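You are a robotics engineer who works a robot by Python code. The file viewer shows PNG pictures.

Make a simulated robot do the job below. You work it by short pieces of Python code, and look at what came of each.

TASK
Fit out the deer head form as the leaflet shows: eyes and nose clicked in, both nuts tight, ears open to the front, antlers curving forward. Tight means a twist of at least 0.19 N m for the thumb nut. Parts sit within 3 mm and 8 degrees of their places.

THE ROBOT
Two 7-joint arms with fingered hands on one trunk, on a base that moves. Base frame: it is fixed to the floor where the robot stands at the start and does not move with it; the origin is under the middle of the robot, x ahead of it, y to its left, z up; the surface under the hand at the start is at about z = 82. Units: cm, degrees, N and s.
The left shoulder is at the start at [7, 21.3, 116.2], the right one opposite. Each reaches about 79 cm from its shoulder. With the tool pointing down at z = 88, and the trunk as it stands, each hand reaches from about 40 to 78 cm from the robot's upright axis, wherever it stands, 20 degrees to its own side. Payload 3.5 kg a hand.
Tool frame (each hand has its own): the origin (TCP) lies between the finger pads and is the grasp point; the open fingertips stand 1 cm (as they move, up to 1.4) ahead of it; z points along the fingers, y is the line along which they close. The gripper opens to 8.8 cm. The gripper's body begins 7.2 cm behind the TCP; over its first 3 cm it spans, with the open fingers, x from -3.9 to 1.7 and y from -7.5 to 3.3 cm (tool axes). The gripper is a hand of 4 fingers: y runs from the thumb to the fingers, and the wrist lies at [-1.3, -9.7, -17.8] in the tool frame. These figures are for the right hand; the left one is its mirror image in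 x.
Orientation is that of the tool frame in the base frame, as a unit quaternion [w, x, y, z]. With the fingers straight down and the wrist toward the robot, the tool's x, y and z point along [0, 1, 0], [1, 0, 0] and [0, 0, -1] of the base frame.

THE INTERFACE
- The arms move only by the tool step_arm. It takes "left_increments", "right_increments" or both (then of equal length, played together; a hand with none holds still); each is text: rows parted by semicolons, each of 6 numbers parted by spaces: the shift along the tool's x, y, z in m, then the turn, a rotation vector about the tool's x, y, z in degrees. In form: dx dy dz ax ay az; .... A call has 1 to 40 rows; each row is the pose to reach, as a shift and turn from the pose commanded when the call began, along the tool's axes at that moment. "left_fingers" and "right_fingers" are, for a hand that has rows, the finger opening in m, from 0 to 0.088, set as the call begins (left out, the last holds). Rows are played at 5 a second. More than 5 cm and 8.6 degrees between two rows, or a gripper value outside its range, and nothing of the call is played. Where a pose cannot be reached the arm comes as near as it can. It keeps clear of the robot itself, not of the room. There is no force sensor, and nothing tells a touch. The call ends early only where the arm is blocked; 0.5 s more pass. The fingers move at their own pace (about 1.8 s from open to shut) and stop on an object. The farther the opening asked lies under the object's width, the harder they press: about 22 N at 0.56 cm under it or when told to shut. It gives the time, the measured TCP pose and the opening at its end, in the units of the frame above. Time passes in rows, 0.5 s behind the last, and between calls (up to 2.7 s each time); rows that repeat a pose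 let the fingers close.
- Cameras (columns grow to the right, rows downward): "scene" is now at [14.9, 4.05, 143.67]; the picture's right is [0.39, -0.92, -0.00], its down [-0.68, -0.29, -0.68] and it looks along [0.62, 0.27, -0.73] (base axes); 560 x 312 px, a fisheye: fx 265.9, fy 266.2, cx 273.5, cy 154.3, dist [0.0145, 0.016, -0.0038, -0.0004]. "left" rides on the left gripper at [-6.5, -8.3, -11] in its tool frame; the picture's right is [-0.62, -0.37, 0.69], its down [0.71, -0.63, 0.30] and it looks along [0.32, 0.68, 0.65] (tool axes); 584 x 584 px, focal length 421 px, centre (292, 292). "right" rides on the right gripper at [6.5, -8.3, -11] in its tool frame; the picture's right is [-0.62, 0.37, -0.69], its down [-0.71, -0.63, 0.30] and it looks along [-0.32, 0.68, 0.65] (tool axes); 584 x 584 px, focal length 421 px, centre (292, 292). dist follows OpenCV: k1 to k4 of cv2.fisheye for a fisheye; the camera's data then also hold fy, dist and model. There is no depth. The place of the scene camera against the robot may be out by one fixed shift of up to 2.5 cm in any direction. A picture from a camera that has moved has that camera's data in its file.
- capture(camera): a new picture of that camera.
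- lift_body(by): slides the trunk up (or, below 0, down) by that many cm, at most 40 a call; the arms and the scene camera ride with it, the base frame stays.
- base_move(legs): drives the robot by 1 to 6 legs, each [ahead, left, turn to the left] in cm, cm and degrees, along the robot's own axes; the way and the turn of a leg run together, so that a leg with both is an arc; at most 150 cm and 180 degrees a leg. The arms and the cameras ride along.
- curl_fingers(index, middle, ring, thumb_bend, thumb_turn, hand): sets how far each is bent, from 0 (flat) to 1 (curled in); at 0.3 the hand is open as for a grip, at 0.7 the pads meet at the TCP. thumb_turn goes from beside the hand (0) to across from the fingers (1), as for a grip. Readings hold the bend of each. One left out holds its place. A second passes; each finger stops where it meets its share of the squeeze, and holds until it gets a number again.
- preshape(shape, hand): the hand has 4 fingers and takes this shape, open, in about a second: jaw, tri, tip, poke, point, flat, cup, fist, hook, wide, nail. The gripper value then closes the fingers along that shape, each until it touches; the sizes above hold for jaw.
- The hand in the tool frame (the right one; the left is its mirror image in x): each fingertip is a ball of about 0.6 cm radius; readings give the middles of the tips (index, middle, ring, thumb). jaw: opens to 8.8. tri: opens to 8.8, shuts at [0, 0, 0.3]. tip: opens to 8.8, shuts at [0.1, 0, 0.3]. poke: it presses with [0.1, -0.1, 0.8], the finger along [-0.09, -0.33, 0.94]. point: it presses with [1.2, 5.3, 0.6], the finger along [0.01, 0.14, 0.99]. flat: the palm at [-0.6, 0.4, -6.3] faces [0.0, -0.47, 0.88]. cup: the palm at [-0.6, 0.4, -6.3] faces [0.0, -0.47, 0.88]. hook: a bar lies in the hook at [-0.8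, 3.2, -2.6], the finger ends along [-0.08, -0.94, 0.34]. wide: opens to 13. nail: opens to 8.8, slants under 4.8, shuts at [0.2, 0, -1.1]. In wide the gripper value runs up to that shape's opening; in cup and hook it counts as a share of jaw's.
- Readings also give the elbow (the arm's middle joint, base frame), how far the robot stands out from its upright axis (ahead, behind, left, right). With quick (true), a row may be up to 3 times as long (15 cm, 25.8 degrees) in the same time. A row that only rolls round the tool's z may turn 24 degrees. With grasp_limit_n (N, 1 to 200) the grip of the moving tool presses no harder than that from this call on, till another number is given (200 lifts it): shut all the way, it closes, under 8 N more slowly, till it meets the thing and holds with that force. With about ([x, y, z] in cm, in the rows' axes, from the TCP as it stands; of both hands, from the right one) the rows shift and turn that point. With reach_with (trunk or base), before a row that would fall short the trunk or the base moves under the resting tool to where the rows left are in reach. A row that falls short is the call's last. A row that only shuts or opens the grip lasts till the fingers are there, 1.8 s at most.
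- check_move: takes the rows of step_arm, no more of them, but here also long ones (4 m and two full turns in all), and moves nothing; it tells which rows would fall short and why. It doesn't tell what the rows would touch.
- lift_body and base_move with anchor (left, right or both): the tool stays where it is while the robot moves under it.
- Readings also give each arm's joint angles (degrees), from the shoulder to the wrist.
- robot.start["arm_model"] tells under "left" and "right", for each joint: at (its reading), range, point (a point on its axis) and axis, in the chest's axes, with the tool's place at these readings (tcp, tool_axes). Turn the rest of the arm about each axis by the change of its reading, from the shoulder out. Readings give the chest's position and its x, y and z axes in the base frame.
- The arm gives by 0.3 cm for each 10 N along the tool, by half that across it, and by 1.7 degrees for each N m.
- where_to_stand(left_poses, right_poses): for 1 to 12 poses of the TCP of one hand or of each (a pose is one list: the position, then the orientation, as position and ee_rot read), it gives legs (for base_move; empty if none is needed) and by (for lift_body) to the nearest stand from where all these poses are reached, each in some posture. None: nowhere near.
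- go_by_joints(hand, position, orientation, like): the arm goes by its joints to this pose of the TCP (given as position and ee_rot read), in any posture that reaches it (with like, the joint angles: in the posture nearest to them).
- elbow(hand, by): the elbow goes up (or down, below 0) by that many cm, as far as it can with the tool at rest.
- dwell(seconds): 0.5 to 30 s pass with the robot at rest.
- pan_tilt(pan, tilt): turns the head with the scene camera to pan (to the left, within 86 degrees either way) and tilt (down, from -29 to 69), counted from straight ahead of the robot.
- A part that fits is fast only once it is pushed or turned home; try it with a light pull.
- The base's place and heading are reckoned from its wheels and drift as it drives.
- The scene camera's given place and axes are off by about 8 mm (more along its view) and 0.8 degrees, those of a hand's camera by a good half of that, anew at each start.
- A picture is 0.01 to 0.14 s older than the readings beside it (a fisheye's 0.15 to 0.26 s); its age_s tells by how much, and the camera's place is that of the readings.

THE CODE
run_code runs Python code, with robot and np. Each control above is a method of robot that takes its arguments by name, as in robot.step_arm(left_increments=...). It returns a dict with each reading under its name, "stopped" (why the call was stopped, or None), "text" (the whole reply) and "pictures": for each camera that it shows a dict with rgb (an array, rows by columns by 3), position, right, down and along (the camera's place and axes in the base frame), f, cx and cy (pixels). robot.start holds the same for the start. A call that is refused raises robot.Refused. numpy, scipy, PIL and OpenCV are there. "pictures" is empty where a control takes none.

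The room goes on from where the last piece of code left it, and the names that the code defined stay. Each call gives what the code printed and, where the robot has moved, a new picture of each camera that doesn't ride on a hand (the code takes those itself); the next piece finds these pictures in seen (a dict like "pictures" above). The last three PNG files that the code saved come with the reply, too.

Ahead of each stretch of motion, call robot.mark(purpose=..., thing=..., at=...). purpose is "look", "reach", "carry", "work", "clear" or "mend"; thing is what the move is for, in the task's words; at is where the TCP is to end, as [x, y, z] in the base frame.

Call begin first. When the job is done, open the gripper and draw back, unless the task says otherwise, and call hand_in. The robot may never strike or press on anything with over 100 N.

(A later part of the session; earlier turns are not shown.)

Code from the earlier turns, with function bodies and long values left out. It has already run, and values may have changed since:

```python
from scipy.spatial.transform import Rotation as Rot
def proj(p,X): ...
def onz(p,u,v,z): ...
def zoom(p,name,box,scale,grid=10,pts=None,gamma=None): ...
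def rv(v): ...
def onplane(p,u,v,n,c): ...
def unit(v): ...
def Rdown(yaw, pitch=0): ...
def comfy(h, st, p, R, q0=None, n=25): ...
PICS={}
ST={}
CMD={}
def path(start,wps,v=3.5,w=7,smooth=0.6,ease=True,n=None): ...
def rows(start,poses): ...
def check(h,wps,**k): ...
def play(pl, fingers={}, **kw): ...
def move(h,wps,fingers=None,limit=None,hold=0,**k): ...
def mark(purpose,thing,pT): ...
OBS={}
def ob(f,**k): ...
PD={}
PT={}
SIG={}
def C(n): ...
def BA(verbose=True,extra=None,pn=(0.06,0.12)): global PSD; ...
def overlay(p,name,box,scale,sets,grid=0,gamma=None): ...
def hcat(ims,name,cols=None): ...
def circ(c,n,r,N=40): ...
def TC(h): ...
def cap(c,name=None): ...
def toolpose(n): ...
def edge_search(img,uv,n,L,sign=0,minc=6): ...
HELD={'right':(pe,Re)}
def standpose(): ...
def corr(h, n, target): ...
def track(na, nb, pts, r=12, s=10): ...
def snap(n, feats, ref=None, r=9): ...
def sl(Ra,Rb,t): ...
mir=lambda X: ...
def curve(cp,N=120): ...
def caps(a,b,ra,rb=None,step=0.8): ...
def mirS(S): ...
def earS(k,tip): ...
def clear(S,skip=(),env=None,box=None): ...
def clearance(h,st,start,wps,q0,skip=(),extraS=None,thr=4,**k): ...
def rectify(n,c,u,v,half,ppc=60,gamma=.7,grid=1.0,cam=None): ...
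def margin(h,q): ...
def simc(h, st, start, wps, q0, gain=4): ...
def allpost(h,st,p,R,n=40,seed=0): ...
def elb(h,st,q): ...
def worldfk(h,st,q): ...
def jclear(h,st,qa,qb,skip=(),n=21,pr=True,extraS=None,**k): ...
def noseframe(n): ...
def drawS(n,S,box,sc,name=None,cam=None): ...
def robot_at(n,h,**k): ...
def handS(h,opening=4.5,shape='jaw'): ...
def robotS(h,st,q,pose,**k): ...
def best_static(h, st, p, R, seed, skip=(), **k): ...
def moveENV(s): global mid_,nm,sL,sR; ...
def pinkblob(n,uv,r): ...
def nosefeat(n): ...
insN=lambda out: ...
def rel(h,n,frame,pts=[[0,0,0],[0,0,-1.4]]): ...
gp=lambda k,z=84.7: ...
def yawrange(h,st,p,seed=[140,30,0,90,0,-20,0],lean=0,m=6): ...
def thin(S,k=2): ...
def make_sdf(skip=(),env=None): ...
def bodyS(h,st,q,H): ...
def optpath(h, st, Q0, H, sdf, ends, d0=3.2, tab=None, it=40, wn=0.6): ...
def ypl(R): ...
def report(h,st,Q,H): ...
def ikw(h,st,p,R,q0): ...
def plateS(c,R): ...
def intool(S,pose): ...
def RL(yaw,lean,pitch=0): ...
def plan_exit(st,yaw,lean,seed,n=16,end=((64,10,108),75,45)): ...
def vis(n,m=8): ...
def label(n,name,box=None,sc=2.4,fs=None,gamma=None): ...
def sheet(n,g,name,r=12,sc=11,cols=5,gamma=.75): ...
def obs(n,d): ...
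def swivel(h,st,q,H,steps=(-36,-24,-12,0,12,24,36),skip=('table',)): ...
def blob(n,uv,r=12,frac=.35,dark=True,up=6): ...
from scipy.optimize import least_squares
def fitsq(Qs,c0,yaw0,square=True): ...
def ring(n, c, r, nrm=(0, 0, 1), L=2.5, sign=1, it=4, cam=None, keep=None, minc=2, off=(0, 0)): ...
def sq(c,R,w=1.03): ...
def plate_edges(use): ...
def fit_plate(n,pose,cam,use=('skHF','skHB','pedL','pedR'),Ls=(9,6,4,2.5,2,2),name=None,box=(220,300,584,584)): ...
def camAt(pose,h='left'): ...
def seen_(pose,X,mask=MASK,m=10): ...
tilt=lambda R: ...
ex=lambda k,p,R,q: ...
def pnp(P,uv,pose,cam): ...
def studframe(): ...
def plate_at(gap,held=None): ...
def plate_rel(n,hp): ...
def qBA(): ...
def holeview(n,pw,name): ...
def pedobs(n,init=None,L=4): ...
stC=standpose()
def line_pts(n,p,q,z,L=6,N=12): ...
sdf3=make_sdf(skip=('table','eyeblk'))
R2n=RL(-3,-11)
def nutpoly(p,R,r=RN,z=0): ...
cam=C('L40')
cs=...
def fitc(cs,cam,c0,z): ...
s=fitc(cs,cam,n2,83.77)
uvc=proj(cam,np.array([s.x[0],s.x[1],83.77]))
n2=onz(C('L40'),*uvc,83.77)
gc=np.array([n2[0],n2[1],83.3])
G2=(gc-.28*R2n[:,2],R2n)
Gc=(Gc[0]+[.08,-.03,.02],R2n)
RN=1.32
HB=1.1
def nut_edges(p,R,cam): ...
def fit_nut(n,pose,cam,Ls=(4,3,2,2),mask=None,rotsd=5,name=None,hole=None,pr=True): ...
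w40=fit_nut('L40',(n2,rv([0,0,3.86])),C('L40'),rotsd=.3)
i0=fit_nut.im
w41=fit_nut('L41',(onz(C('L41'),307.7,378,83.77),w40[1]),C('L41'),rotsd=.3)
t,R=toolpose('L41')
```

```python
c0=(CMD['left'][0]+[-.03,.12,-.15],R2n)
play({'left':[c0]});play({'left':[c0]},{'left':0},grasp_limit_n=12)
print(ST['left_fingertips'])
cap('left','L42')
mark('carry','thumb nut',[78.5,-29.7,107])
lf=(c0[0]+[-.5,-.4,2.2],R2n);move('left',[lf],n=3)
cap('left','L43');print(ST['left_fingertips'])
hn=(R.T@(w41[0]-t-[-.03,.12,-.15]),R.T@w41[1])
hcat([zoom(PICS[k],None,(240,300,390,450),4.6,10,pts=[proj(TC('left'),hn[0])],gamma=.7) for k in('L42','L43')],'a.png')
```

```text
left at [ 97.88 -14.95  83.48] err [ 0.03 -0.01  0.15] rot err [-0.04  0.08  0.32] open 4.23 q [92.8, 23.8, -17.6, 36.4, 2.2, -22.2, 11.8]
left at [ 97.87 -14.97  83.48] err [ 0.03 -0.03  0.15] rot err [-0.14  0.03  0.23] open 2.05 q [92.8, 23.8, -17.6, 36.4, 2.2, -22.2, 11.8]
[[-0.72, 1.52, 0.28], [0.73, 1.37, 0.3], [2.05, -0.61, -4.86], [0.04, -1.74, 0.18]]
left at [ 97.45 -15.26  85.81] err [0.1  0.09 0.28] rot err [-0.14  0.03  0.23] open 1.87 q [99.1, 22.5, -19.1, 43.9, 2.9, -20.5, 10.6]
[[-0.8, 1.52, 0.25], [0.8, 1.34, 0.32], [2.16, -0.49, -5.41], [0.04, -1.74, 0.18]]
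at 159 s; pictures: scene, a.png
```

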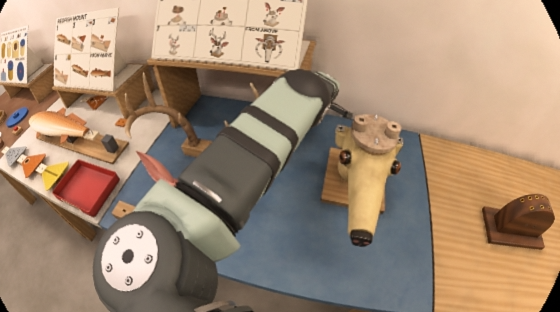

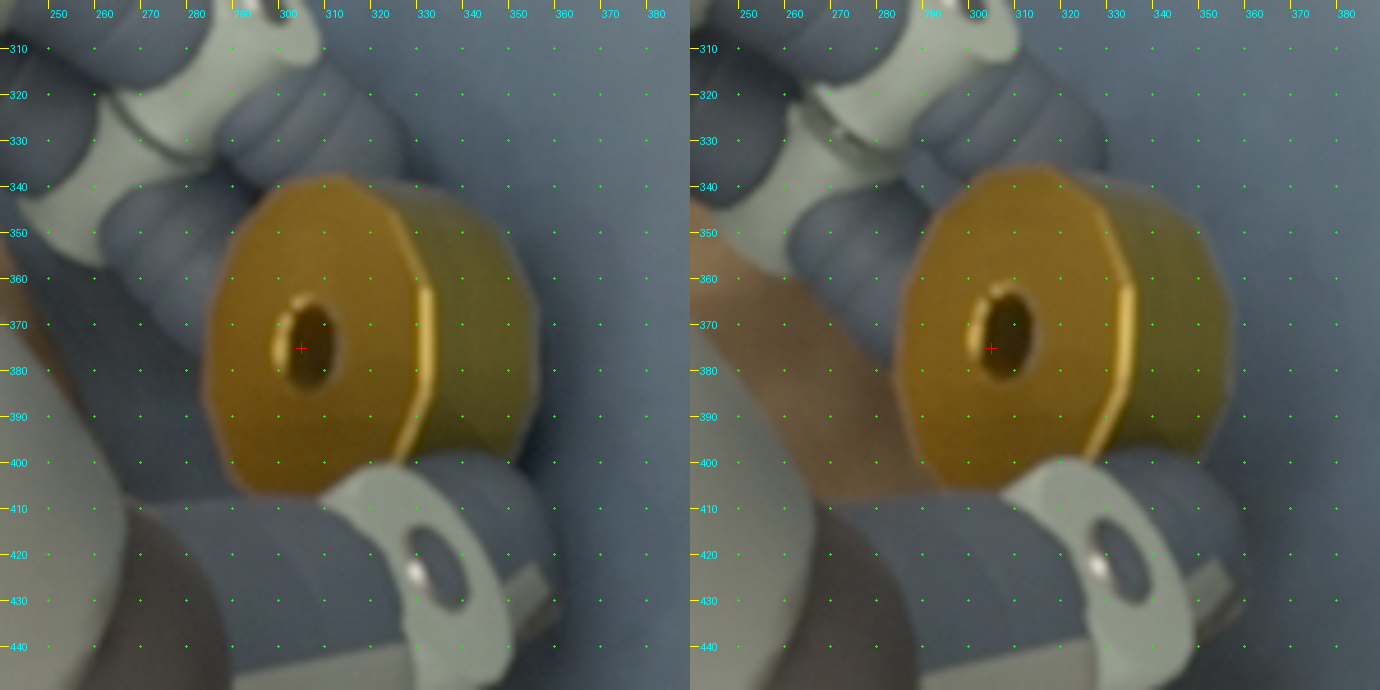

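```python
mth=lambda e:(e[:,1]>394)|((e[:,1]>388)&(e[:,0]>315))
hn=fit_nut('L43',(hn[0]+[0,.1,0],hn[1]),TC('left'),mask=mth,rotsd=4,name='a.png');HELD['left']=hn
t,R=toolpose('L43');print(hn[0],'axis in tool',hn[1][:,2],'axis in world',R@hn[1][:,2])
def nut_tool(stud,dz,yaw,hn=None):
    # tool pose with the nut's axis upright on the stud, its top dz above the tip, tool y at about this yaw
    hn=hn or HELD['left'];R=Rdown(yaw);ax=R@hn[1][:,2];c=np.cross(ax,[0,0,1]);R=Rot.from_rotvec(unit(c)*np.arccos(ax[2])).as_matrix()@R if np.linalg.norm(c)>1e-6 else R
    return PT[stud]+[0,0,dz]-R@hn[0],R
def sweep(st,f,y0,q0,m=5,lim=400):
    q0=comfy('left',st,*f(y0),q0=q0,n=10)[1];o=[]
    for sg in (-1,1):
        q=q0.copy();y=y0
        while abs(y-y0)<lim:
            r=simc('left',st,f(y),[f(y+sg*7)],q,gain=4)[-1]
            if r[1]>.03 or margin('left',r[0])<m: break
            q=r[0];y+=sg*7
        o.append((y,q.round()))
    return o
for z in (116,122,127):
  for s_ in ('studFt','studBt'):
    print(z,s_,sweep((*stC[:3],z),lambda y:nut_tool(s_,1.7,y),-30,[140,10,0,90,0,-20,0],m=3))
```

```text
L43 edges 33 rms 0.1 [ 0.09 -0.52] sd [0.05 0.08 0.1  0.52 0.66 1.17]
[-0.02 -0.03 -0.18] axis in tool [ 0.11 -0.   -0.99] axis in world [-0.01 -0.07  1.  ]
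116 studFt [(-191, array([ 120.,   29.,   24.,   53.,  -47., -111., -106.])), (82, array([126., -19., -16.,  65.,  63., -86.,  57.]))]
116 studBt [(-163, array([ 109.,   28.,   31.,   24.,  -21., -112., -113.])), (89, array([ 107.,  -10.,  -43.,   31.,   39., -110.,   71.]))]
122 studFt [(-261, array([ 118.,    1.,  -17.,   53.,  -74., -102., -160.])), (194, array([118.,  22.,  29.,  52.,  80., -87., 153.]))]
122 studBt [(-170, array([ 102.,   27.,   28.,   23.,  -20., -110., -124.])), (103, array([ 101.,   -4.,  -34.,   25.,   29., -112.,   97.]))]
127 studFt [(-261, array([ 110.,   -1.,  -25.,   49.,  -79.,  -93., -158.])), (201, array([109.,  35.,  55.,  57.,  80., -63., 167.]))]
127 studBt [(-177, array([  95.,   22.,   23.,   16.,   -7., -111., -146.])), (110, array([  95.,    0.,  -26.,   19.,   20., -111.,  116.]))]
at 159 s; pictures: a.png
```

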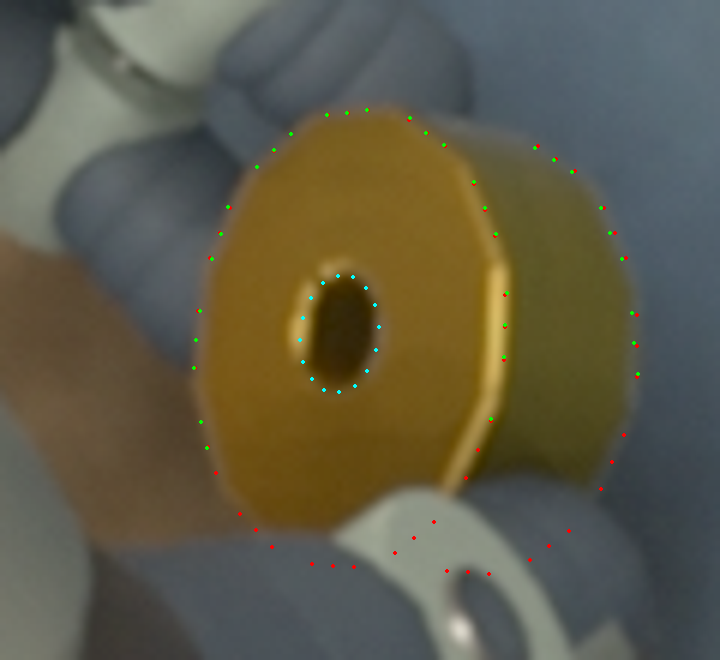

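```python
qL=np.array(ST['left_joint angles']);stC=standpose();NH=1.7
Hh=np.vstack([thin(handS('left',2.2)),[[0,0,.5,1.45]]])
hov=nut_tool('studFt',NH+1.5,70);print(hov[0],ypl(hov[1]))
mids=[(np.array([93,-18,90.]),RL(5,-3)),(np.array([87,-21,101.]),RL(20,0)),(np.array([81,-25,110.]),RL(40,0)),hov]
q=qL.copy();Q0=[q]
for p,R in path(CMD['left'],mids,n=17,ease=False): q=ikw('left',stC,p,R,q);Q0.append(q)
n=len(Q0);Q3=optpath2('left',stC,Q0,Hh,sdf3,{0:(*CMD['left'],5,2),n-1:(*hov,5,2)},d0=3.6,it=40,jm=18);report('left',stC,Q3,Hh)
w3=[worldfk('left',stC,q) for q in Q3[1:-1]]+[hov]
o=clearance('left',stC,CMD['left'],w3,qL,opening=2.2,skip=('table',),extraS=Hh[-1:]);print(o[-1][0].round())
_=check('left',w3)
def chain(h,poses):
    r=robot.check_move(**{h+'_increments':rows(CMD[h],poses)});print(len(poses),r['text'].split('\n')[0][:420]);return r
_=chain('left',w3[1::2]+[hov]+[nut_tool('studFt',1.5,y) for y in range(70,-271,-20)])
```

```text
[ 70.46 -29.78 108.34] [70.01 -0.22 -6.58]
[ 97.3 -15.5  85.6] [ -3.   0. -11.] legR 2.3 low 83.6 [ 98.  24. -13.  42.   8. -21.   5.]
[ 96.  -16.5  87.7] [  1.   0. -10.] legR 3.1 low 85.7 [104.  21. -13.  50.  13. -19.   8.]
[ 94.7 -17.5  89.8] [ 6.  0. -9.] legR 3.8 low 87.9 [110.  19. -12.  56.  17. -19.  11.]
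[ 93.3 -18.4  91.9] [10.  0. -8.] form 3.3 low 90.0 [114.  17. -12.  61.  21. -20.  14.]
[ 92.  -19.4  94.1] [14.  0. -7.] form 3.7 low 92.1 [118.  15. -11.  64.  25. -22.  17.]
[ 90.7 -20.3  96.2] [18. -0. -6.] plate 4.2 low 94.2 [121.  13. -10.  67.  29. -25.  21.]
[ 89.3 -21.2  98.2] [22. -1. -6.] plate 5.2 low 96.3 [124.  11.  -9.  69.  33. -28.  24.]
[ 87.9 -22.1 100.3] [27. -1. -5.] form 4.9 low 98.3 [127.   9.  -8.  70.  36. -31.  27.]
[ 86.6 -23.  102.3] [31. -1. -4.] plate 3.9 low 100.3 [129.   7.  -7.  70.  40. -35.  29.]
[ 85.1 -23.9 104.2] [35. -2. -4.] plate 3.3 low 102.2 [131.   4.  -6.  70.  43. -40.  32.]
[ 83.6 -24.8 105.9] [39. -2. -3.] plate 3.1 low 104.0 [132.   2.  -6.  70.  46. -44.  34.]
[ 82.  -25.8 107.5] [43. -3. -3.] plate 3.0 low 105.6 [134.  -0.  -5.  70.  49. -48.  36.]
[ 80.3 -26.7 108.8] [47. -3. -3.] plate 3.1 low 106.9 [135.  -3.  -5.  69.  53. -52.  38.]
[ 78.5 -27.6 109.8] [51. -3. -2.] plate 2.9 low 107.8 [136.  -5.  -4.  70.  56. -56.  40.]
[ 76.5 -28.4 110.3] [56. -3. -3.] plate 2.6 low 108.4 [136.  -8.  -4.  70.  59. -60.  42.]
[ 74.5 -29.1 110.3] [60. -3. -3.] plate 2.5 low 108.3 [136. -10.  -3.  70.  62. -64.  44.]
[ 72.5 -29.5 109.6] [65. -2. -5.] plate 2.4 low 107.7 [135. -13.  -4.  70.  65. -69.  46.]
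[ 70.5 -29.8 108.5] [70. -0. -7.] plate 1.3 low 106.6 [132. -17.  -7.  70.  68. -75.  47.]
clearance {('hand', 'wall'): (3.4, 0), ('hand', 'legR'): (2.7, 0), ('wrist', 'shelf'): (3.0, 0), ('wrist', 'legR'): (3.6, 0), ('fore', 'shelf'): (3.3, 0), ('held', 'legR'): (3.6, 0), ('hand', 'form'): (3.1, 2), ('hand', 'plate'): (2.2, 12), ('held', 'plate'): (1.1, 13), ('held', 'form'): (3.5, 13)} of 14 ik err 0.01
[134. -18.  -9.  74.  55. -76.  58.]
14 rows: every row is in reach
left fingertips at the last pose, as now bent (base frame): [[77.2, -0.3, 108.1], [75.7, -0.6, 108.3], [75.1, -2.3, 114.1], [76.5, -3.5, 108.3]]
27 left hand would fall short: row 23, 24, 25, 26, 27 (row 23: the arm would meet the robot's body; short by 0.1 cm and 96.0 degrees; another posture of the arm reaches the last pose; with reach_with the robot looks for a place from which the rows are in reach)
at 159 s; pictures: scene
```

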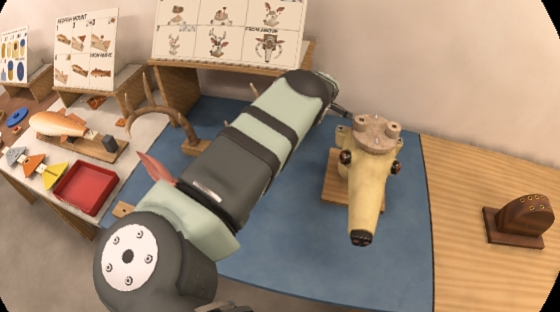

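```python
mark('carry','thumb nut',nut_tool('studFt',NH,70)[0])
move('left',w3,v=3.2)
cap('left','L44');cap('scene','S28')
hn2=fit_nut('L44',hn,TC('left'),mask=mth,rotsd=4,name='b.png');print(hn2[0],hn2[1][:,2])
label('L44','a.png',sc=2.2,fs=['studFt','studBt','earSL','earSR','pedL','pedR','legRFL','shelfRt','tabBR','antRg2','baseBL','shelfRb','legRBb'])
```

```text
left at [ 70.73 -29.77 108.41] err [0.26 0.01 0.07] rot err [-0.22  0.16  0.12] open 1.87 q [134.6, -17.8, -9.2, 73.6, 56.1, -75.3, 56.7]
L44 edges 31 rms 0.13 [-0.14  0.27] sd [0.06 0.1  0.12 0.59 0.8  1.25]
[ 0.02 -0.05 -0.1 ] [ 0.17 -0.01 -0.98]
at 163 s; pictures: scene, b.png, a.png
```

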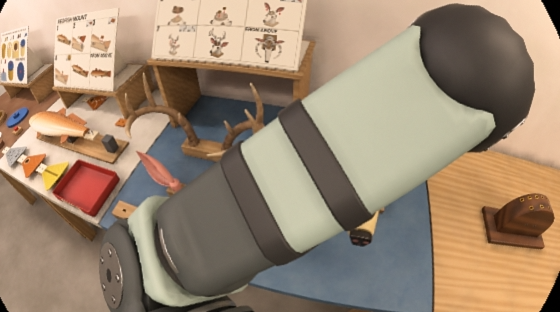

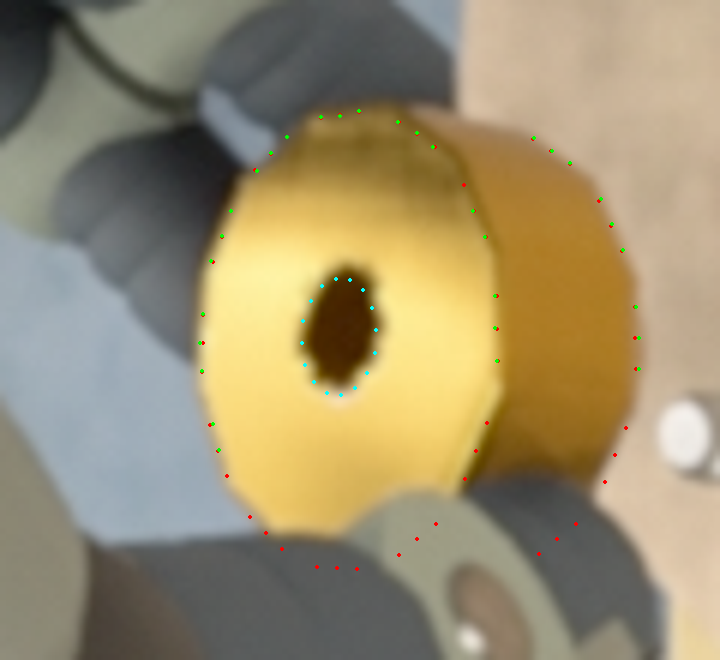

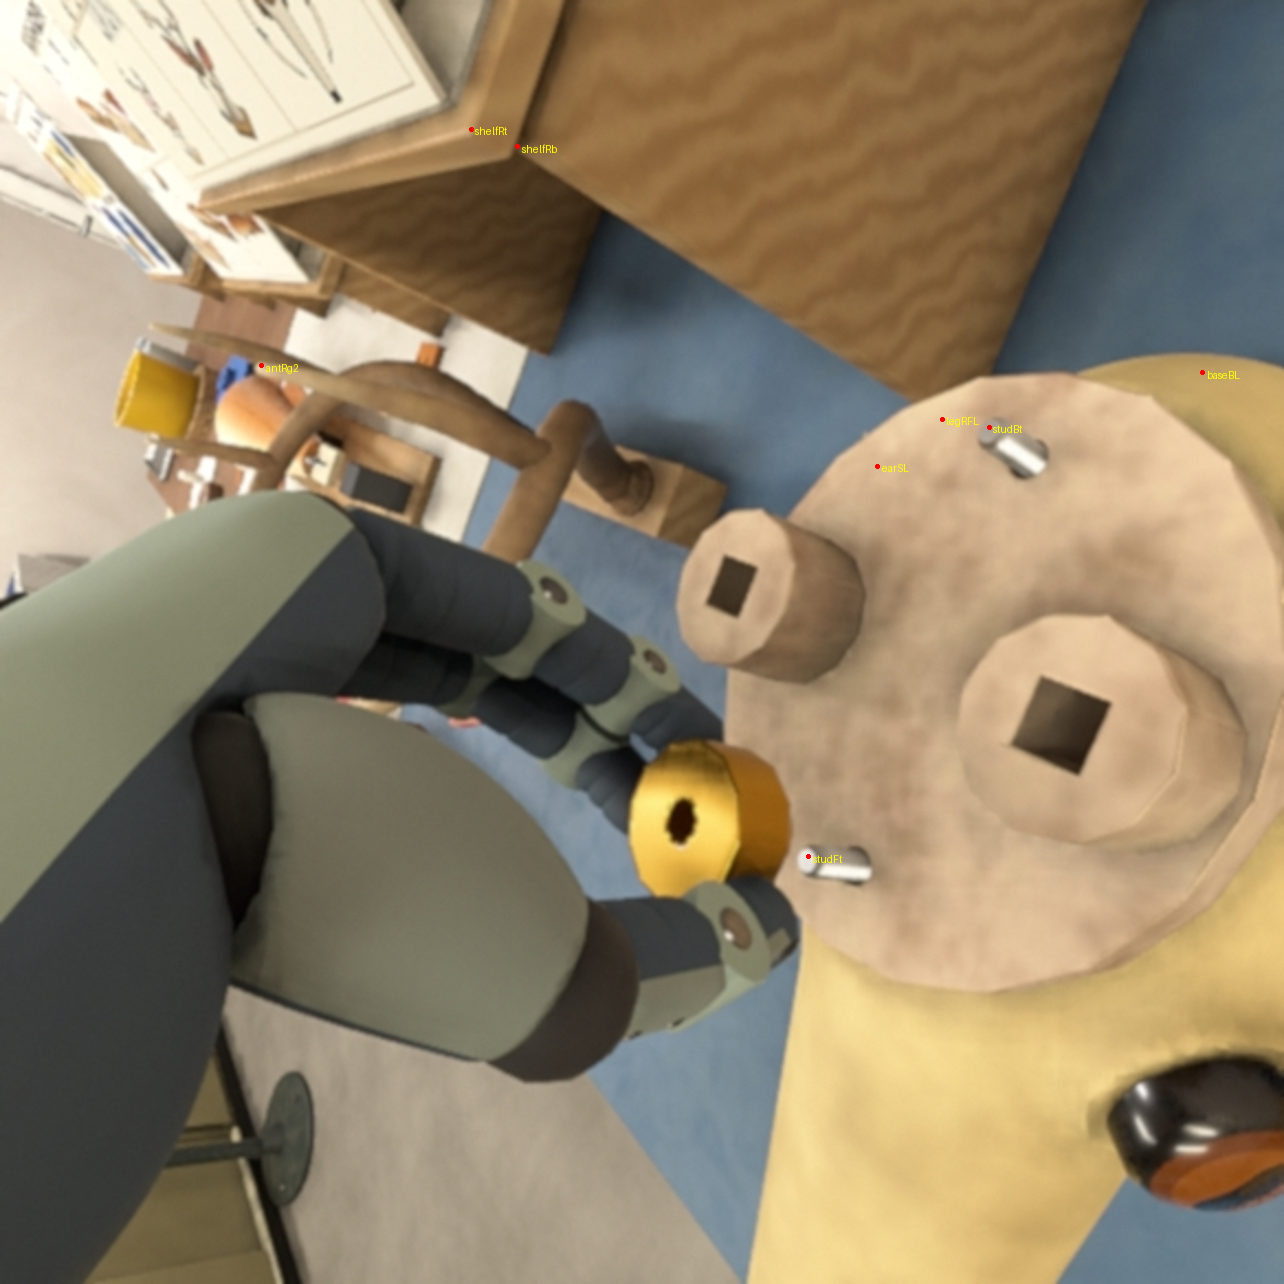

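```python
def fit_nut(n,pose,cam,Ls=(3,2.5,2,2,2),mask=None,rotsd=5,name=None,hole=True,pr=True,prior=None):
    a=PICS[n]['rgb'].astype(float);p,R=pose;R0=R
    for L in Ls:
        P,T,K=nut_edges(p,R,cam)
        if hole:
            t=np.linspace(0,2*np.pi,16,endpoint=False);P=np.r_[P,np.c_[.38*np.cos(t),.38*np.sin(t),0*t]];T=np.r_[T,np.c_[-np.sin(t),np.cos(t),0*t]];K=np.r_[K,[3]*16]
        uv=proj(cam,P@R.T+p);t=proj(cam,(P+.01*T)@R.T+p)-uv;nn=np.c_[t[:,1],-t[:,0]];nn/=np.linalg.norm(nn,axis=1)[:,None]
        nn*=np.sign(((uv-proj(cam,p))*nn).sum(1))[:,None]
        e,ok=edge_search(a,uv,nn,L,0,3);e1,ok1=edge_search(a.mean(2),uv,nn,L,-1,2);e[K==1]=e1[K==1];ok[K==1]=ok1[K==1]
        if mask is not None: ok&=~mask(e)
        wt=np.where(K==3,.7,.35)
        def res(x):
            Rx=rv(x[3:6])@R;r=((proj(cam,P@Rx.T+p+x[:3])-e)*nn).sum(1)+x[6]*(K==1)+x[7]*(K==2)+x[8]*(K==3)
            return np.r_[(r/wt)[ok],x[:3]/1,np.degrees(np.cross(Rx[:,2],R0[:,2]))/rotsd,x[6:]/[.2,.3,1.5],prior(p+x[:3],Rx) if prior else []]
        s=least_squares(res,np.zeros(9),loss='cauchy',f_scale=2.5);p,R=p+s.x[:3],rv(s.x[3:6])@R
    sd=np.sqrt(np.diag(np.linalg.pinv(s.jac.T@s.jac)))
    if pr: print(n,'edges',ok.sum(),'rms',round(float(np.sqrt(np.median(s.fun[:ok.sum()]**2))*.35),2),s.x[6:].round(2),'sd',sd[:6].round(2),'->',p.round(2),R[:,2].round(3))
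    c=proj(cam,p);fit_nut.im=overlay(PICS[n],name,(c[0]-55,c[1]-55,c[0]+65,c[1]+55),5.5,[proj(cam,P@R.T+p),e[ok]],gamma=.8)
    return p,R
ims=[]
t,R=toolpose('L41');h41=fit_nut('L41',(R.T@(w41[0]-t),R.T@w41[1]),TC('left'),rotsd=8);ims.append(fit_nut.im);print('true axis',R.T[:,2].round(3))
mth=lambda e:(e[:,1]>397)|((e[:,1]>392)&(e[:,0]>322))
for n in ('L42','L43','L44'):
    hx=fit_nut(n,hn,TC('left'),mask=mth,rotsd=8);ims.append(fit_nut.im)
hcat(ims,'a.png',2)
g=pedobs('L44',{'pedL':(332.5,266),'pedR':(481.7,329)},L=2.5);g.update({'studFt':(366.3,391),'studBt':(448.7,197.7),'shelfRb':(235,67),'antRg2':(118.5,166)})
sheet('L44',g,'b.png',r=14,sc=10,cols=3,gamma=1.1)
```

```text
L41 edges 67 rms 0.14 [-0.16 -0.05 -1.04] sd [0.02 0.02 0.03 0.36 0.3  0.96] -> [ 0.22 -0.04  0.01] [ 0.17 -0.01 -0.98]
true axis [ 0.19 -0.   -0.98]
L42 edges 50 rms 0.16 [-0.06 -0.1  -0.95] sd [0.03 0.04 0.06 0.47 0.42 1.17] -> [ 0.03 -0.1  -0.23] [ 0.15 -0.   -0.99]
L43 edges 51 rms 0.05 [ 0.15 -0.14 -0.94] sd [0.03 0.04 0.06 0.45 0.45 1.11] -> [0.09 0.14 0.03] [ 0.09 -0.01 -1.  ]
L44 edges 51 rms 0.19 [-0.33  0.25 -0.62] sd [0.03 0.05 0.06 0.47 0.5  1.16] -> [0.06 0.04 0.01] [ 0.17 -0.02 -0.99]
at 163 s; pictures: a.png, b.png
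```

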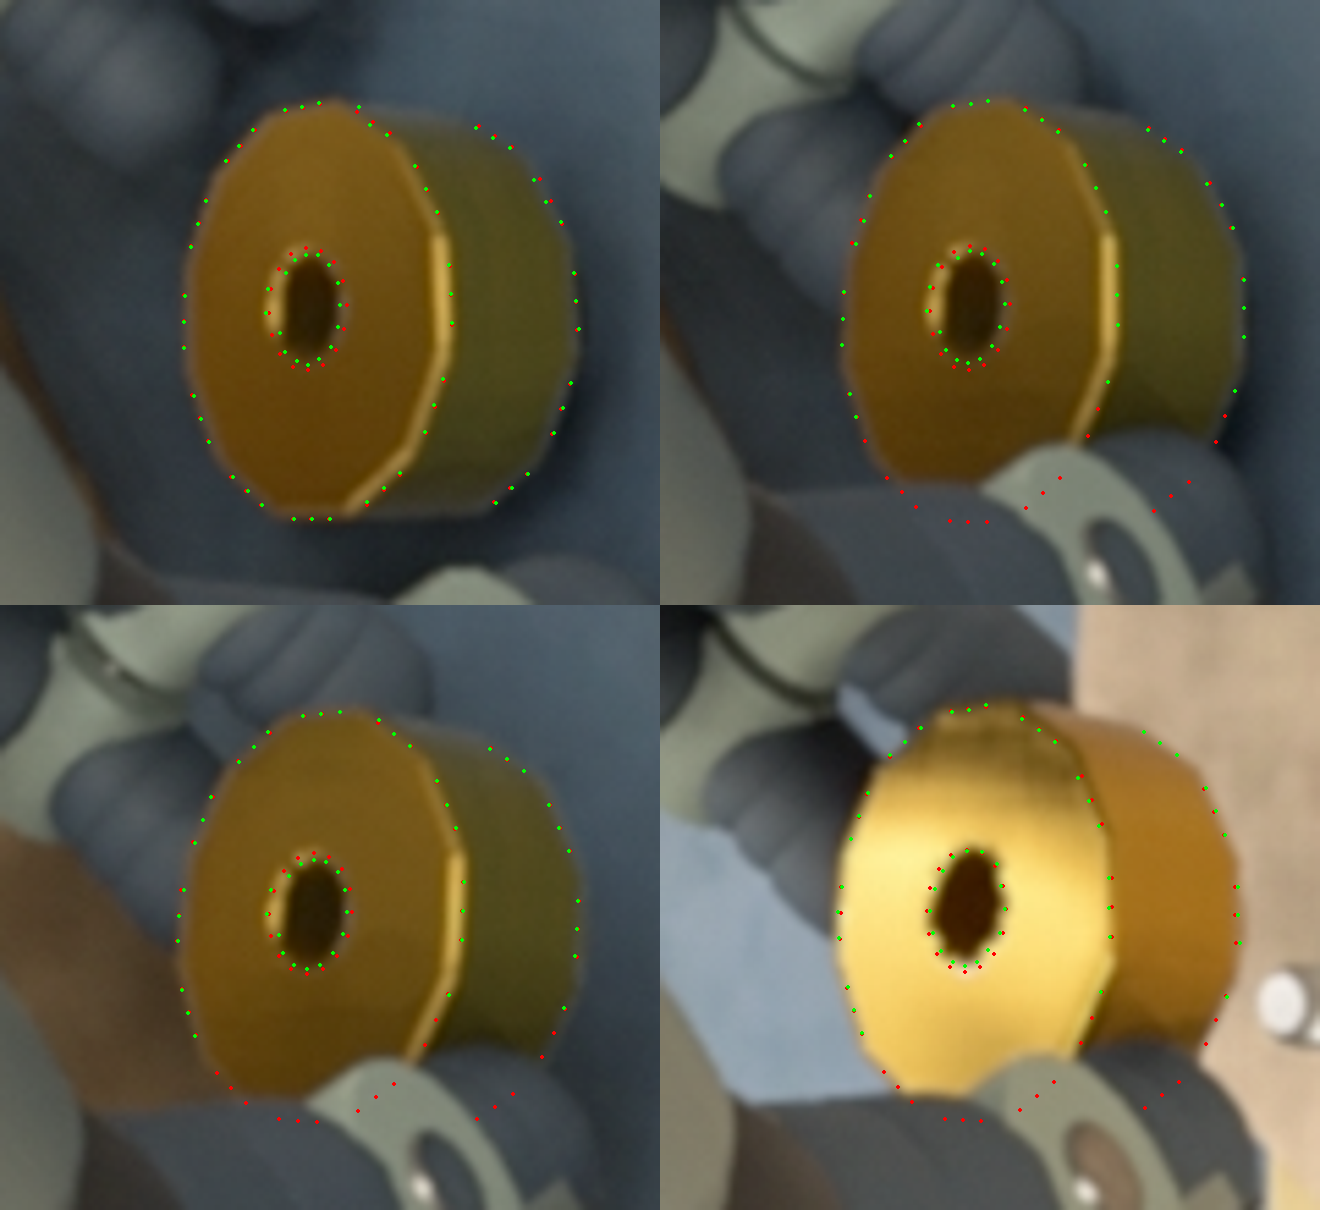

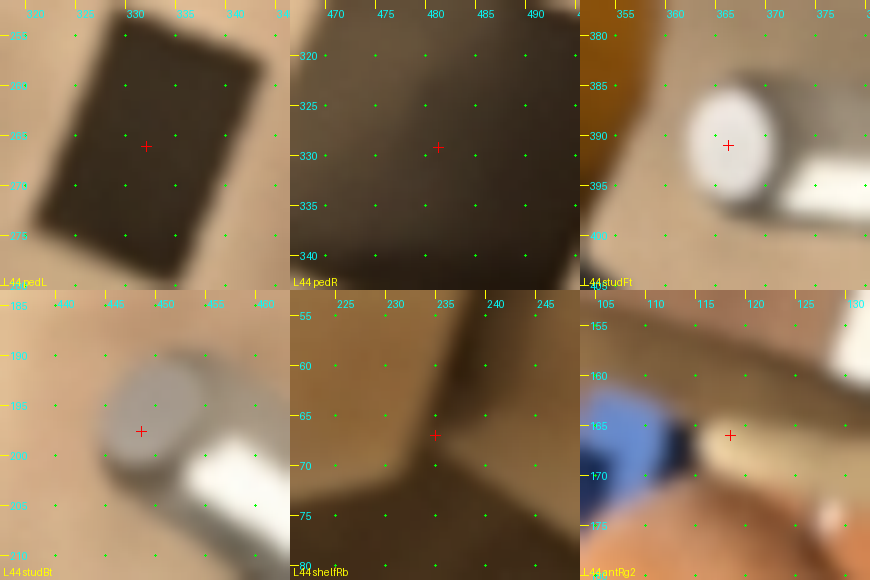

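```python
g.update({'studFt':(366.4,390.8),'studBt':(449.5,195.7),'shelfRb':(233,71.3),'antRg2':(117,167)});obs('L44',g)
for f in('pedL','pedR'): SIG[f]=.35
qBA()
for f in ('studFt','studBt','pedL','pedR','shelfRb'): print(f,PT[f],PSD[f],[(k,(proj(C(k),PT[f])-OBS[f][k]).round(1).tolist()) for k in OBS[f] if k in('L33','L37','L38','L44')])
print(toolpose('L44')[0],CMD['left'][0],PD['L44'])
def with_axis(R,ax):
    ax=unit(ax);c=np.cross(R[:,2],ax);return Rot.from_rotvec(c).as_matrix()@R
hn=(np.array([0,-.02,-.11]),with_axis(hx[1],[.14,-.01,-.99]));HELD['left']=hn
a_=corr('left','L44',nut_tool('studFt',NH+.5,70));b_=corr('left','L44',nut_tool('studFt',NH-.15,70));print(a_[0],b_[0])
play({'left':[a_,a_,((a_[0]+b_[0])/2,b_[1]),b_]})
cap('left','L45')
def reg(n,ref,feats=('studBt',),peds=('pedL','pedR')):
    snap(n,[f for f in feats if ref in OBS[f]],ref)
    g=pedobs(n,{f:np.array(OBS[f][ref])+proj(C(n),PT[f])-proj(C(ref),PT[f]) for f in peds},L=4.5);obs(n,g);qBA()
reg('L45','L44')
def nutrel(n,stud,hn):
    t,R=toolpose(n);p,ax=t+R@hn[0],R@hn[1][:,2];print(n,'nut top - tip',(p-PT[stud]).round(2),'boss - tip',(p-ax*NH-PT[stud]).round(2),'tool-cmd',(t-CMD['left'][0]).round(2))
nutrel('L45','studFt',hn);print(track('L44','L45',[(309,373),(345,360),(322,410)],r=12,s=5).round(2))
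zoom(PICS['L45'],'a.png',(260,310,420,450),8,10,pts=[proj(C('L45'),PT['studFt']),proj(C('L45'),PT['studFt']-[0,0,1.3])],gamma=.9)
```

```text
rms 0.5488273931902118 prior rms 0.46229231991525727 it 6
  outlier shelfRb L44 [-0.06 -2.33]
studFt [ 70.48 -29.84 105.31] [0.04 0.04 0.05] [('L33', [0.1, 0.3]), ('L38', [-0.2, -0.3]), ('L37', [0.1, -0.3]), ('L44', [0.3, 0.2])]
studBt [ 78.48 -29.74 105.33] [0.04 0.04 0.05] [('L33', [-0.2, 0.5]), ('L38', [0.8, 0.3]), ('L37', [-0.1, 0.1]), ('L44', [-0.5, -0.0])]
pedL [ 74.4  -26.17 106.12] [0.04 0.05 0.06] [('L38', [0.0, -0.1]), ('L44', [0.0, 0.1])]
pedR [ 74.53 -33.37 106.12] [0.04 0.05 0.06] [('L38', [-0.0, 0.1]), ('L44', [-0.0, -0.1])]
shelfRb [ 83.55 -11.45 107.39] [0.09 0.13 0.09] [('L33', [0.5, -0.4]), ('L38', [0.2, -0.2]), ('L37', [-0.1, 0.1]), ('L44', [-0.1, -2.3])]
[ 70.87 -29.72 108.41] [ 70.46 -29.78 108.34] [ 0.03  0.02 -0.   -0.04 -0.09 -0.09]
[ 70.06 -29.88 107.32] [ 70.06 -29.88 106.67]
left at [ 70.24 -29.83 106.8 ] err [0.17 0.06 0.13] rot err [-0.22 -0.26  0.09] open 1.87 q [133.7, -17.1, -6.9, 74.5, 56.6, -74.0, 58.1]
rms 0.5484879903559906 prior rms 0.4623820823521585 it 2
  outlier shelfRb L44 [-0.04 -2.39]
L45 nut top - tip [-0.14 -0.05  1.62] boss - tip [-0.13 -0.05 -0.08] tool-cmd [0.25 0.02 0.17]
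[[-0.68  0.2   0.99]
 [ 0.8   3.99  0.93]
 [-0.35  0.05  0.99]]
at 165 s; pictures: scene, a.png
```

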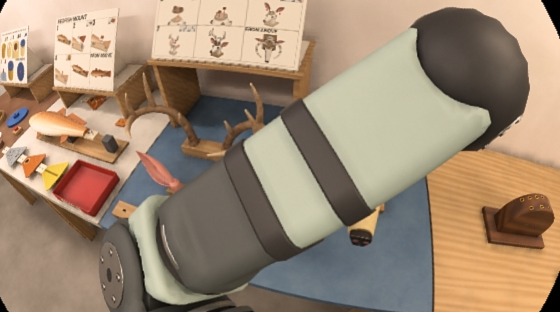

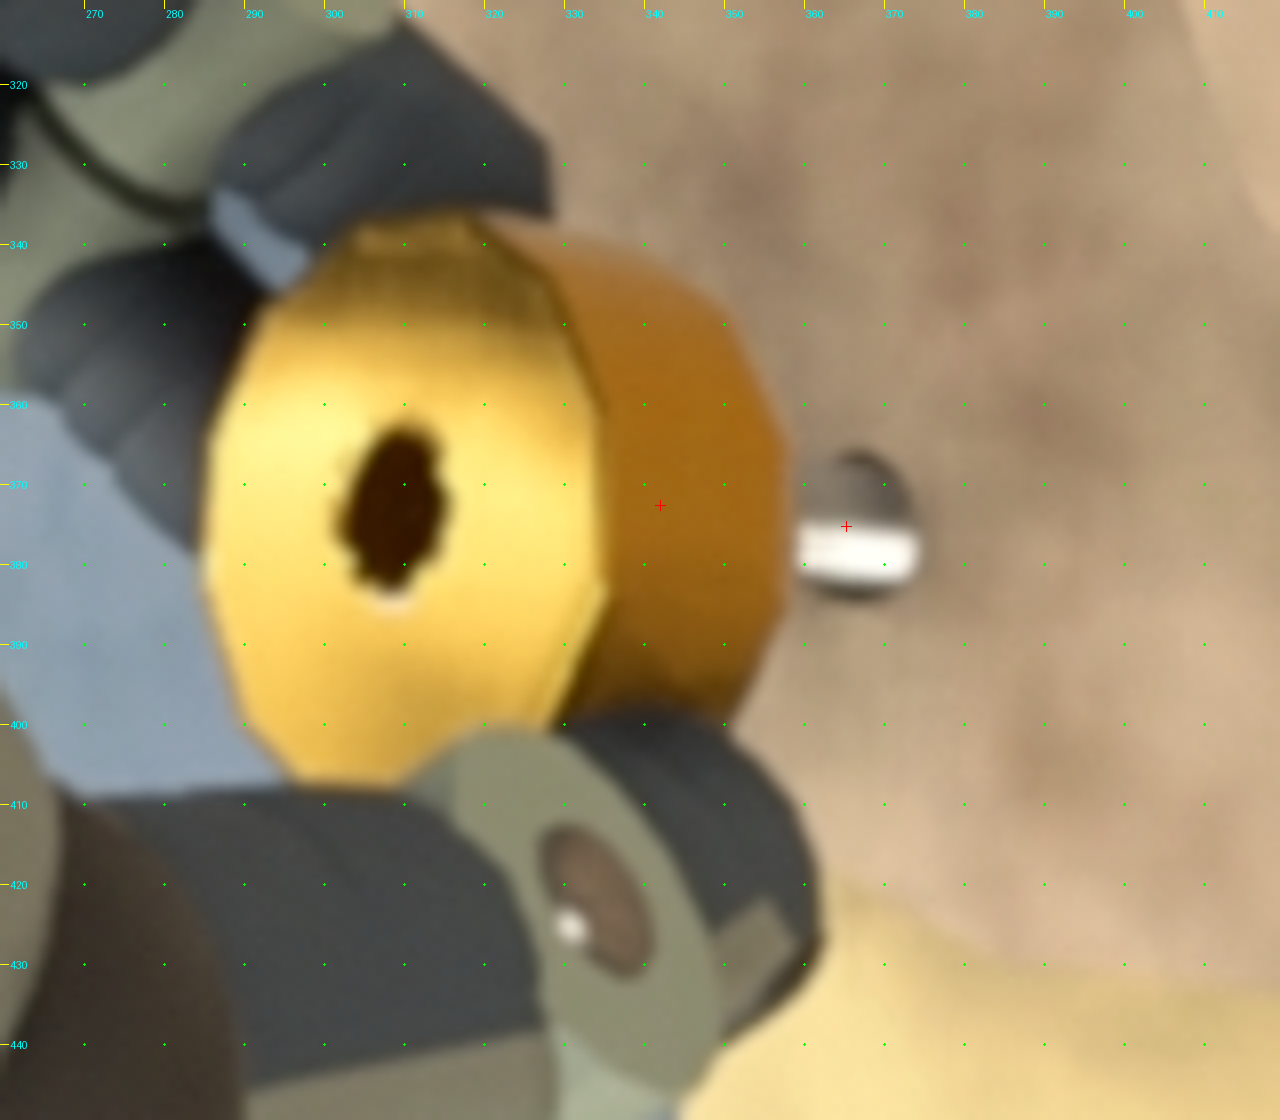

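```python
OBS['shelfRb'].pop('L44')
c0=CMD['left'];play({'left':[(c0[0]+[.15,.05,0],c0[1]),(c0[0]+[.15,.05,-.17],c0[1]),(c0[0]+[.15,.05,-.35],c0[1])]})
cap('left','L46');reg('L46','L45');nutrel('L46','studFt',hn);print(track('L44','L46',[(309,373),(322,410)],r=12,s=5).round(2),ST['left_fingertips'])
hx=fit_nut('L46',hn,TC('left'),mask=mth,rotsd=8);nutrel('L46','studFt',hx)
zoom(PICS['L46'],'a.png',(260,310,420,450),8,10,pts=[proj(C('L46'),PT['studFt']),proj(C('L46'),PT['studFt']-[0,0,1.3])],gamma=.9)
```

```text
left at [ 70.42 -29.91 106.65] err [ 0.2  -0.07  0.33] rot err [-0.1 -0.3  0.2] open 1.86 q [133.2, -16.9, -7.1, 74.2, 56.5, -73.8, 58.2]
rms 0.527499351974805 prior rms 0.45811559680183367 it 2
L46 nut top - tip [-0.01  0.01  1.42] boss - tip [ 0.01  0.01 -0.28] tool-cmd [0.24 0.03 0.32]
[[-1.47 -1.33  0.98]
 [-1.08 -0.13  0.93]] [[-0.69, 1.61, 0.35], [0.65, 1.24, 0.29], [2.11, -0.33, -5.5], [0.02, -1.68, 0.21]]
L46 edges 51 rms 0.17 [-0.3   0.05 -0.48] sd [0.03 0.04 0.06 0.49 0.51 1.19] -> [ 0.05  0.08 -0.06] [ 0.11 -0.03 -0.99]
L46 nut top - tip [-0.03  0.12  1.38] boss - tip [-0.05  0.17 -0.32] tool-cmd [0.24 0.03 0.32]
at 166 s; pictures: scene, a.png
```

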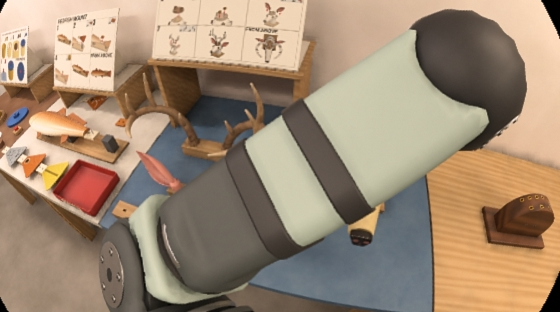

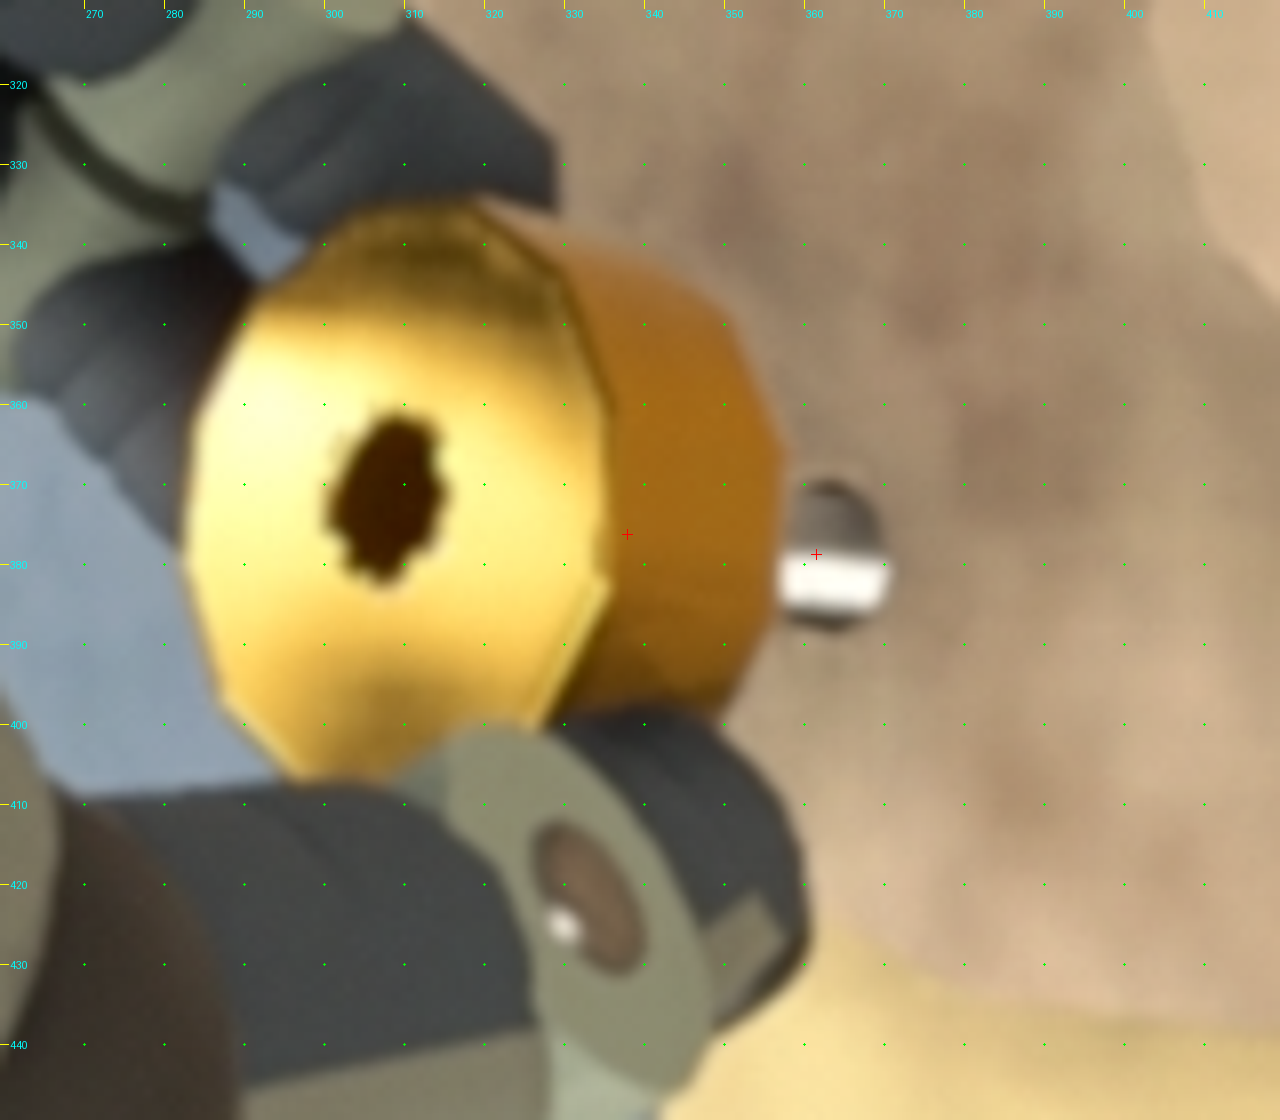

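```python
def spin(start,c,deg,dz=0,step=8,ease=True):
    N=int(np.ceil(abs(deg)/step))+(1 if ease else 0);sp=np.ones(N)
    if ease and N>3: sp[0]=.5;sp[-1]=.5
    s=np.cumsum(sp)/sp.sum();c=np.r_[c[:2],0]
    return [(rv([0,0,deg*x])@(start[0]-c)+c+[0,0,dz*x],rv([0,0,deg*x])@start[1]) for x in s]
c0=CMD['left'];axc=PT['studFt']-[.22,.03,0];print(c0[0]+c0[1]@hn[0]-axc)
ps=spin(c0,axc,-120,-.05);chain('left',ps)
mark('work','thumb nut',ps[-1][0])
play({'left':ps})
cap('left','L47');cap('scene','S29');print(ST['left_fingertips'])
label('L47','a.png',sc=2.2,fs=['studFt','studBt','earSL','earSR','pedL','pedR','baseFR','baseBR','tabBR','baseBL'])
```

```text
[-0.02  0.01  1.11]
16 every row is in reach
left at [ 70.46 -29.86 106.43] err [0.17 0.   0.16] rot err [-0.1  -0.19 -0.28] open 1.91 q [164.3, 12.9, -4.3, 118.3, 3.9, -7.4, -27.1]
[[-0.71, 1.45, 0.41], [0.69, 1.3, 0.2], [2.11, -0.33, -5.5], [0.02, -1.68, 0.21]]
at 169 s; pictures: scene, a.png
```

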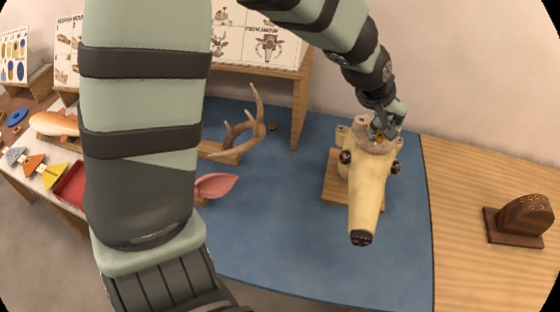

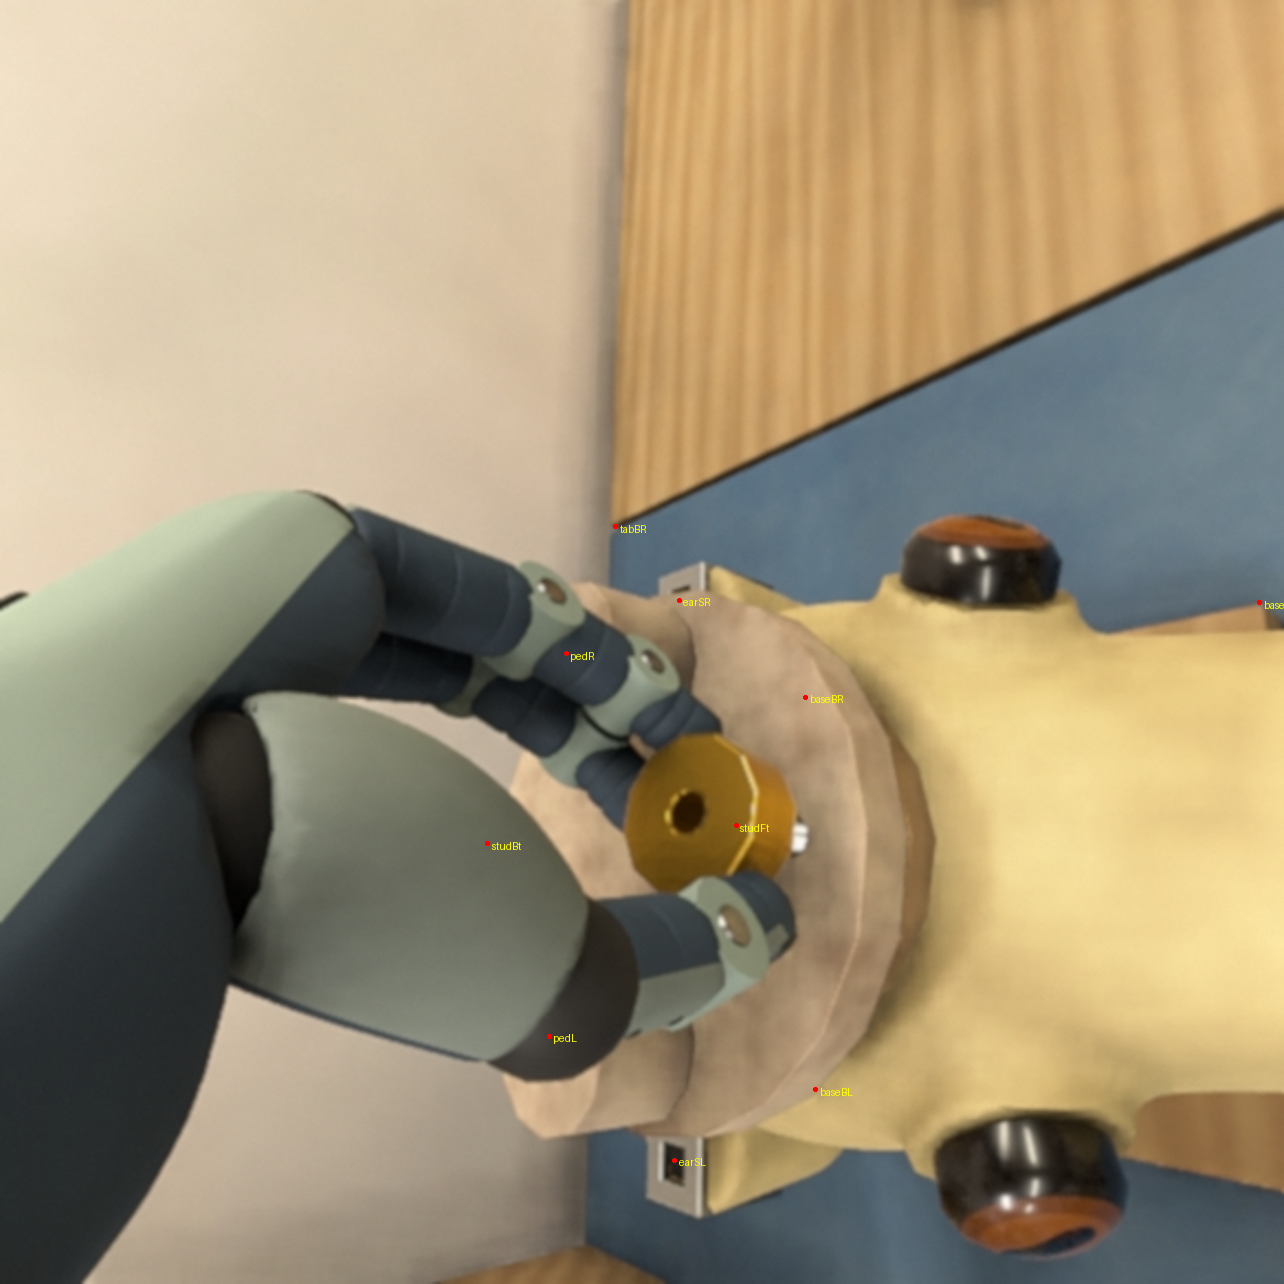

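```python
zoom(PICS['L47'],'a.png',(260,310,420,450),8,10,pts=[proj(C('L47'),PT['studFt']),proj(C('L47'),PT['studFt']-[0,0,1.3])],gamma=.8)
best=None
for tx in (-.1,-.2):
  for sp in (0,10,20):
    h_=fit_nut('L47',(hn[0]+[-.1,0.1,0],with_axis(hn[1],[tx,-.08,-.99])@rv([0,0,sp])),TC('left'),mask=mth,rotsd=20,Ls=(5,4,3,2.5,2,2))
fit_nut.im.save('b.png');nutrel('L47','studFt',h_);print(toolpose('L47')[1]@h_[1][:,2])
zoom(PICS['S29'],'c.png',(345,100,415,170),14,0,gamma=.8)
```

```text
L47 edges 49 rms 0.14 [-0.12  0.04 -0.97] sd [0.03 0.04 0.05 0.54 0.51 1.14] -> [-0.11  0.13  0.06] [-0.1  -0.05 -0.99]
L47 edges 49 rms 0.12 [-0.15  0.04 -0.98] sd [0.03 0.04 0.05 0.55 0.51 1.16] -> [-0.11  0.13  0.06] [-0.1  -0.04 -0.99]
L47 edges 49 rms 0.14 [-0.15  0.01 -1.  ] sd [0.03 0.04 0.05 0.55 0.52 1.14] -> [-0.1   0.13  0.07] [-0.1  -0.04 -0.99]
L47 edges 49 rms 0.12 [-0.14  0.05 -0.98] sd [0.03 0.04 0.05 0.55 0.51 1.15] -> [-0.11  0.13  0.06] [-0.1  -0.05 -0.99]
L47 edges 49 rms 0.13 [-0.15  0.07 -0.96] sd [0.03 0.04 0.05 0.54 0.51 1.14] -> [-0.1   0.13  0.08] [-0.1  -0.05 -0.99]
L47 edges 49 rms 0.14 [-0.17  0.02 -1.  ] sd [0.03 0.04 0.05 0.54 0.52 1.15] -> [-0.11  0.13  0.06] [-0.1  -0.04 -0.99]
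L47 nut top - tip [-0.01 -0.12  1.09] boss - tip [ 0.34  0.09 -0.56] tool-cmd [0.15 0.06 0.22]
[-0.21 -0.12  0.97]
at 169 s; pictures: a.png, b.png, c.png
```

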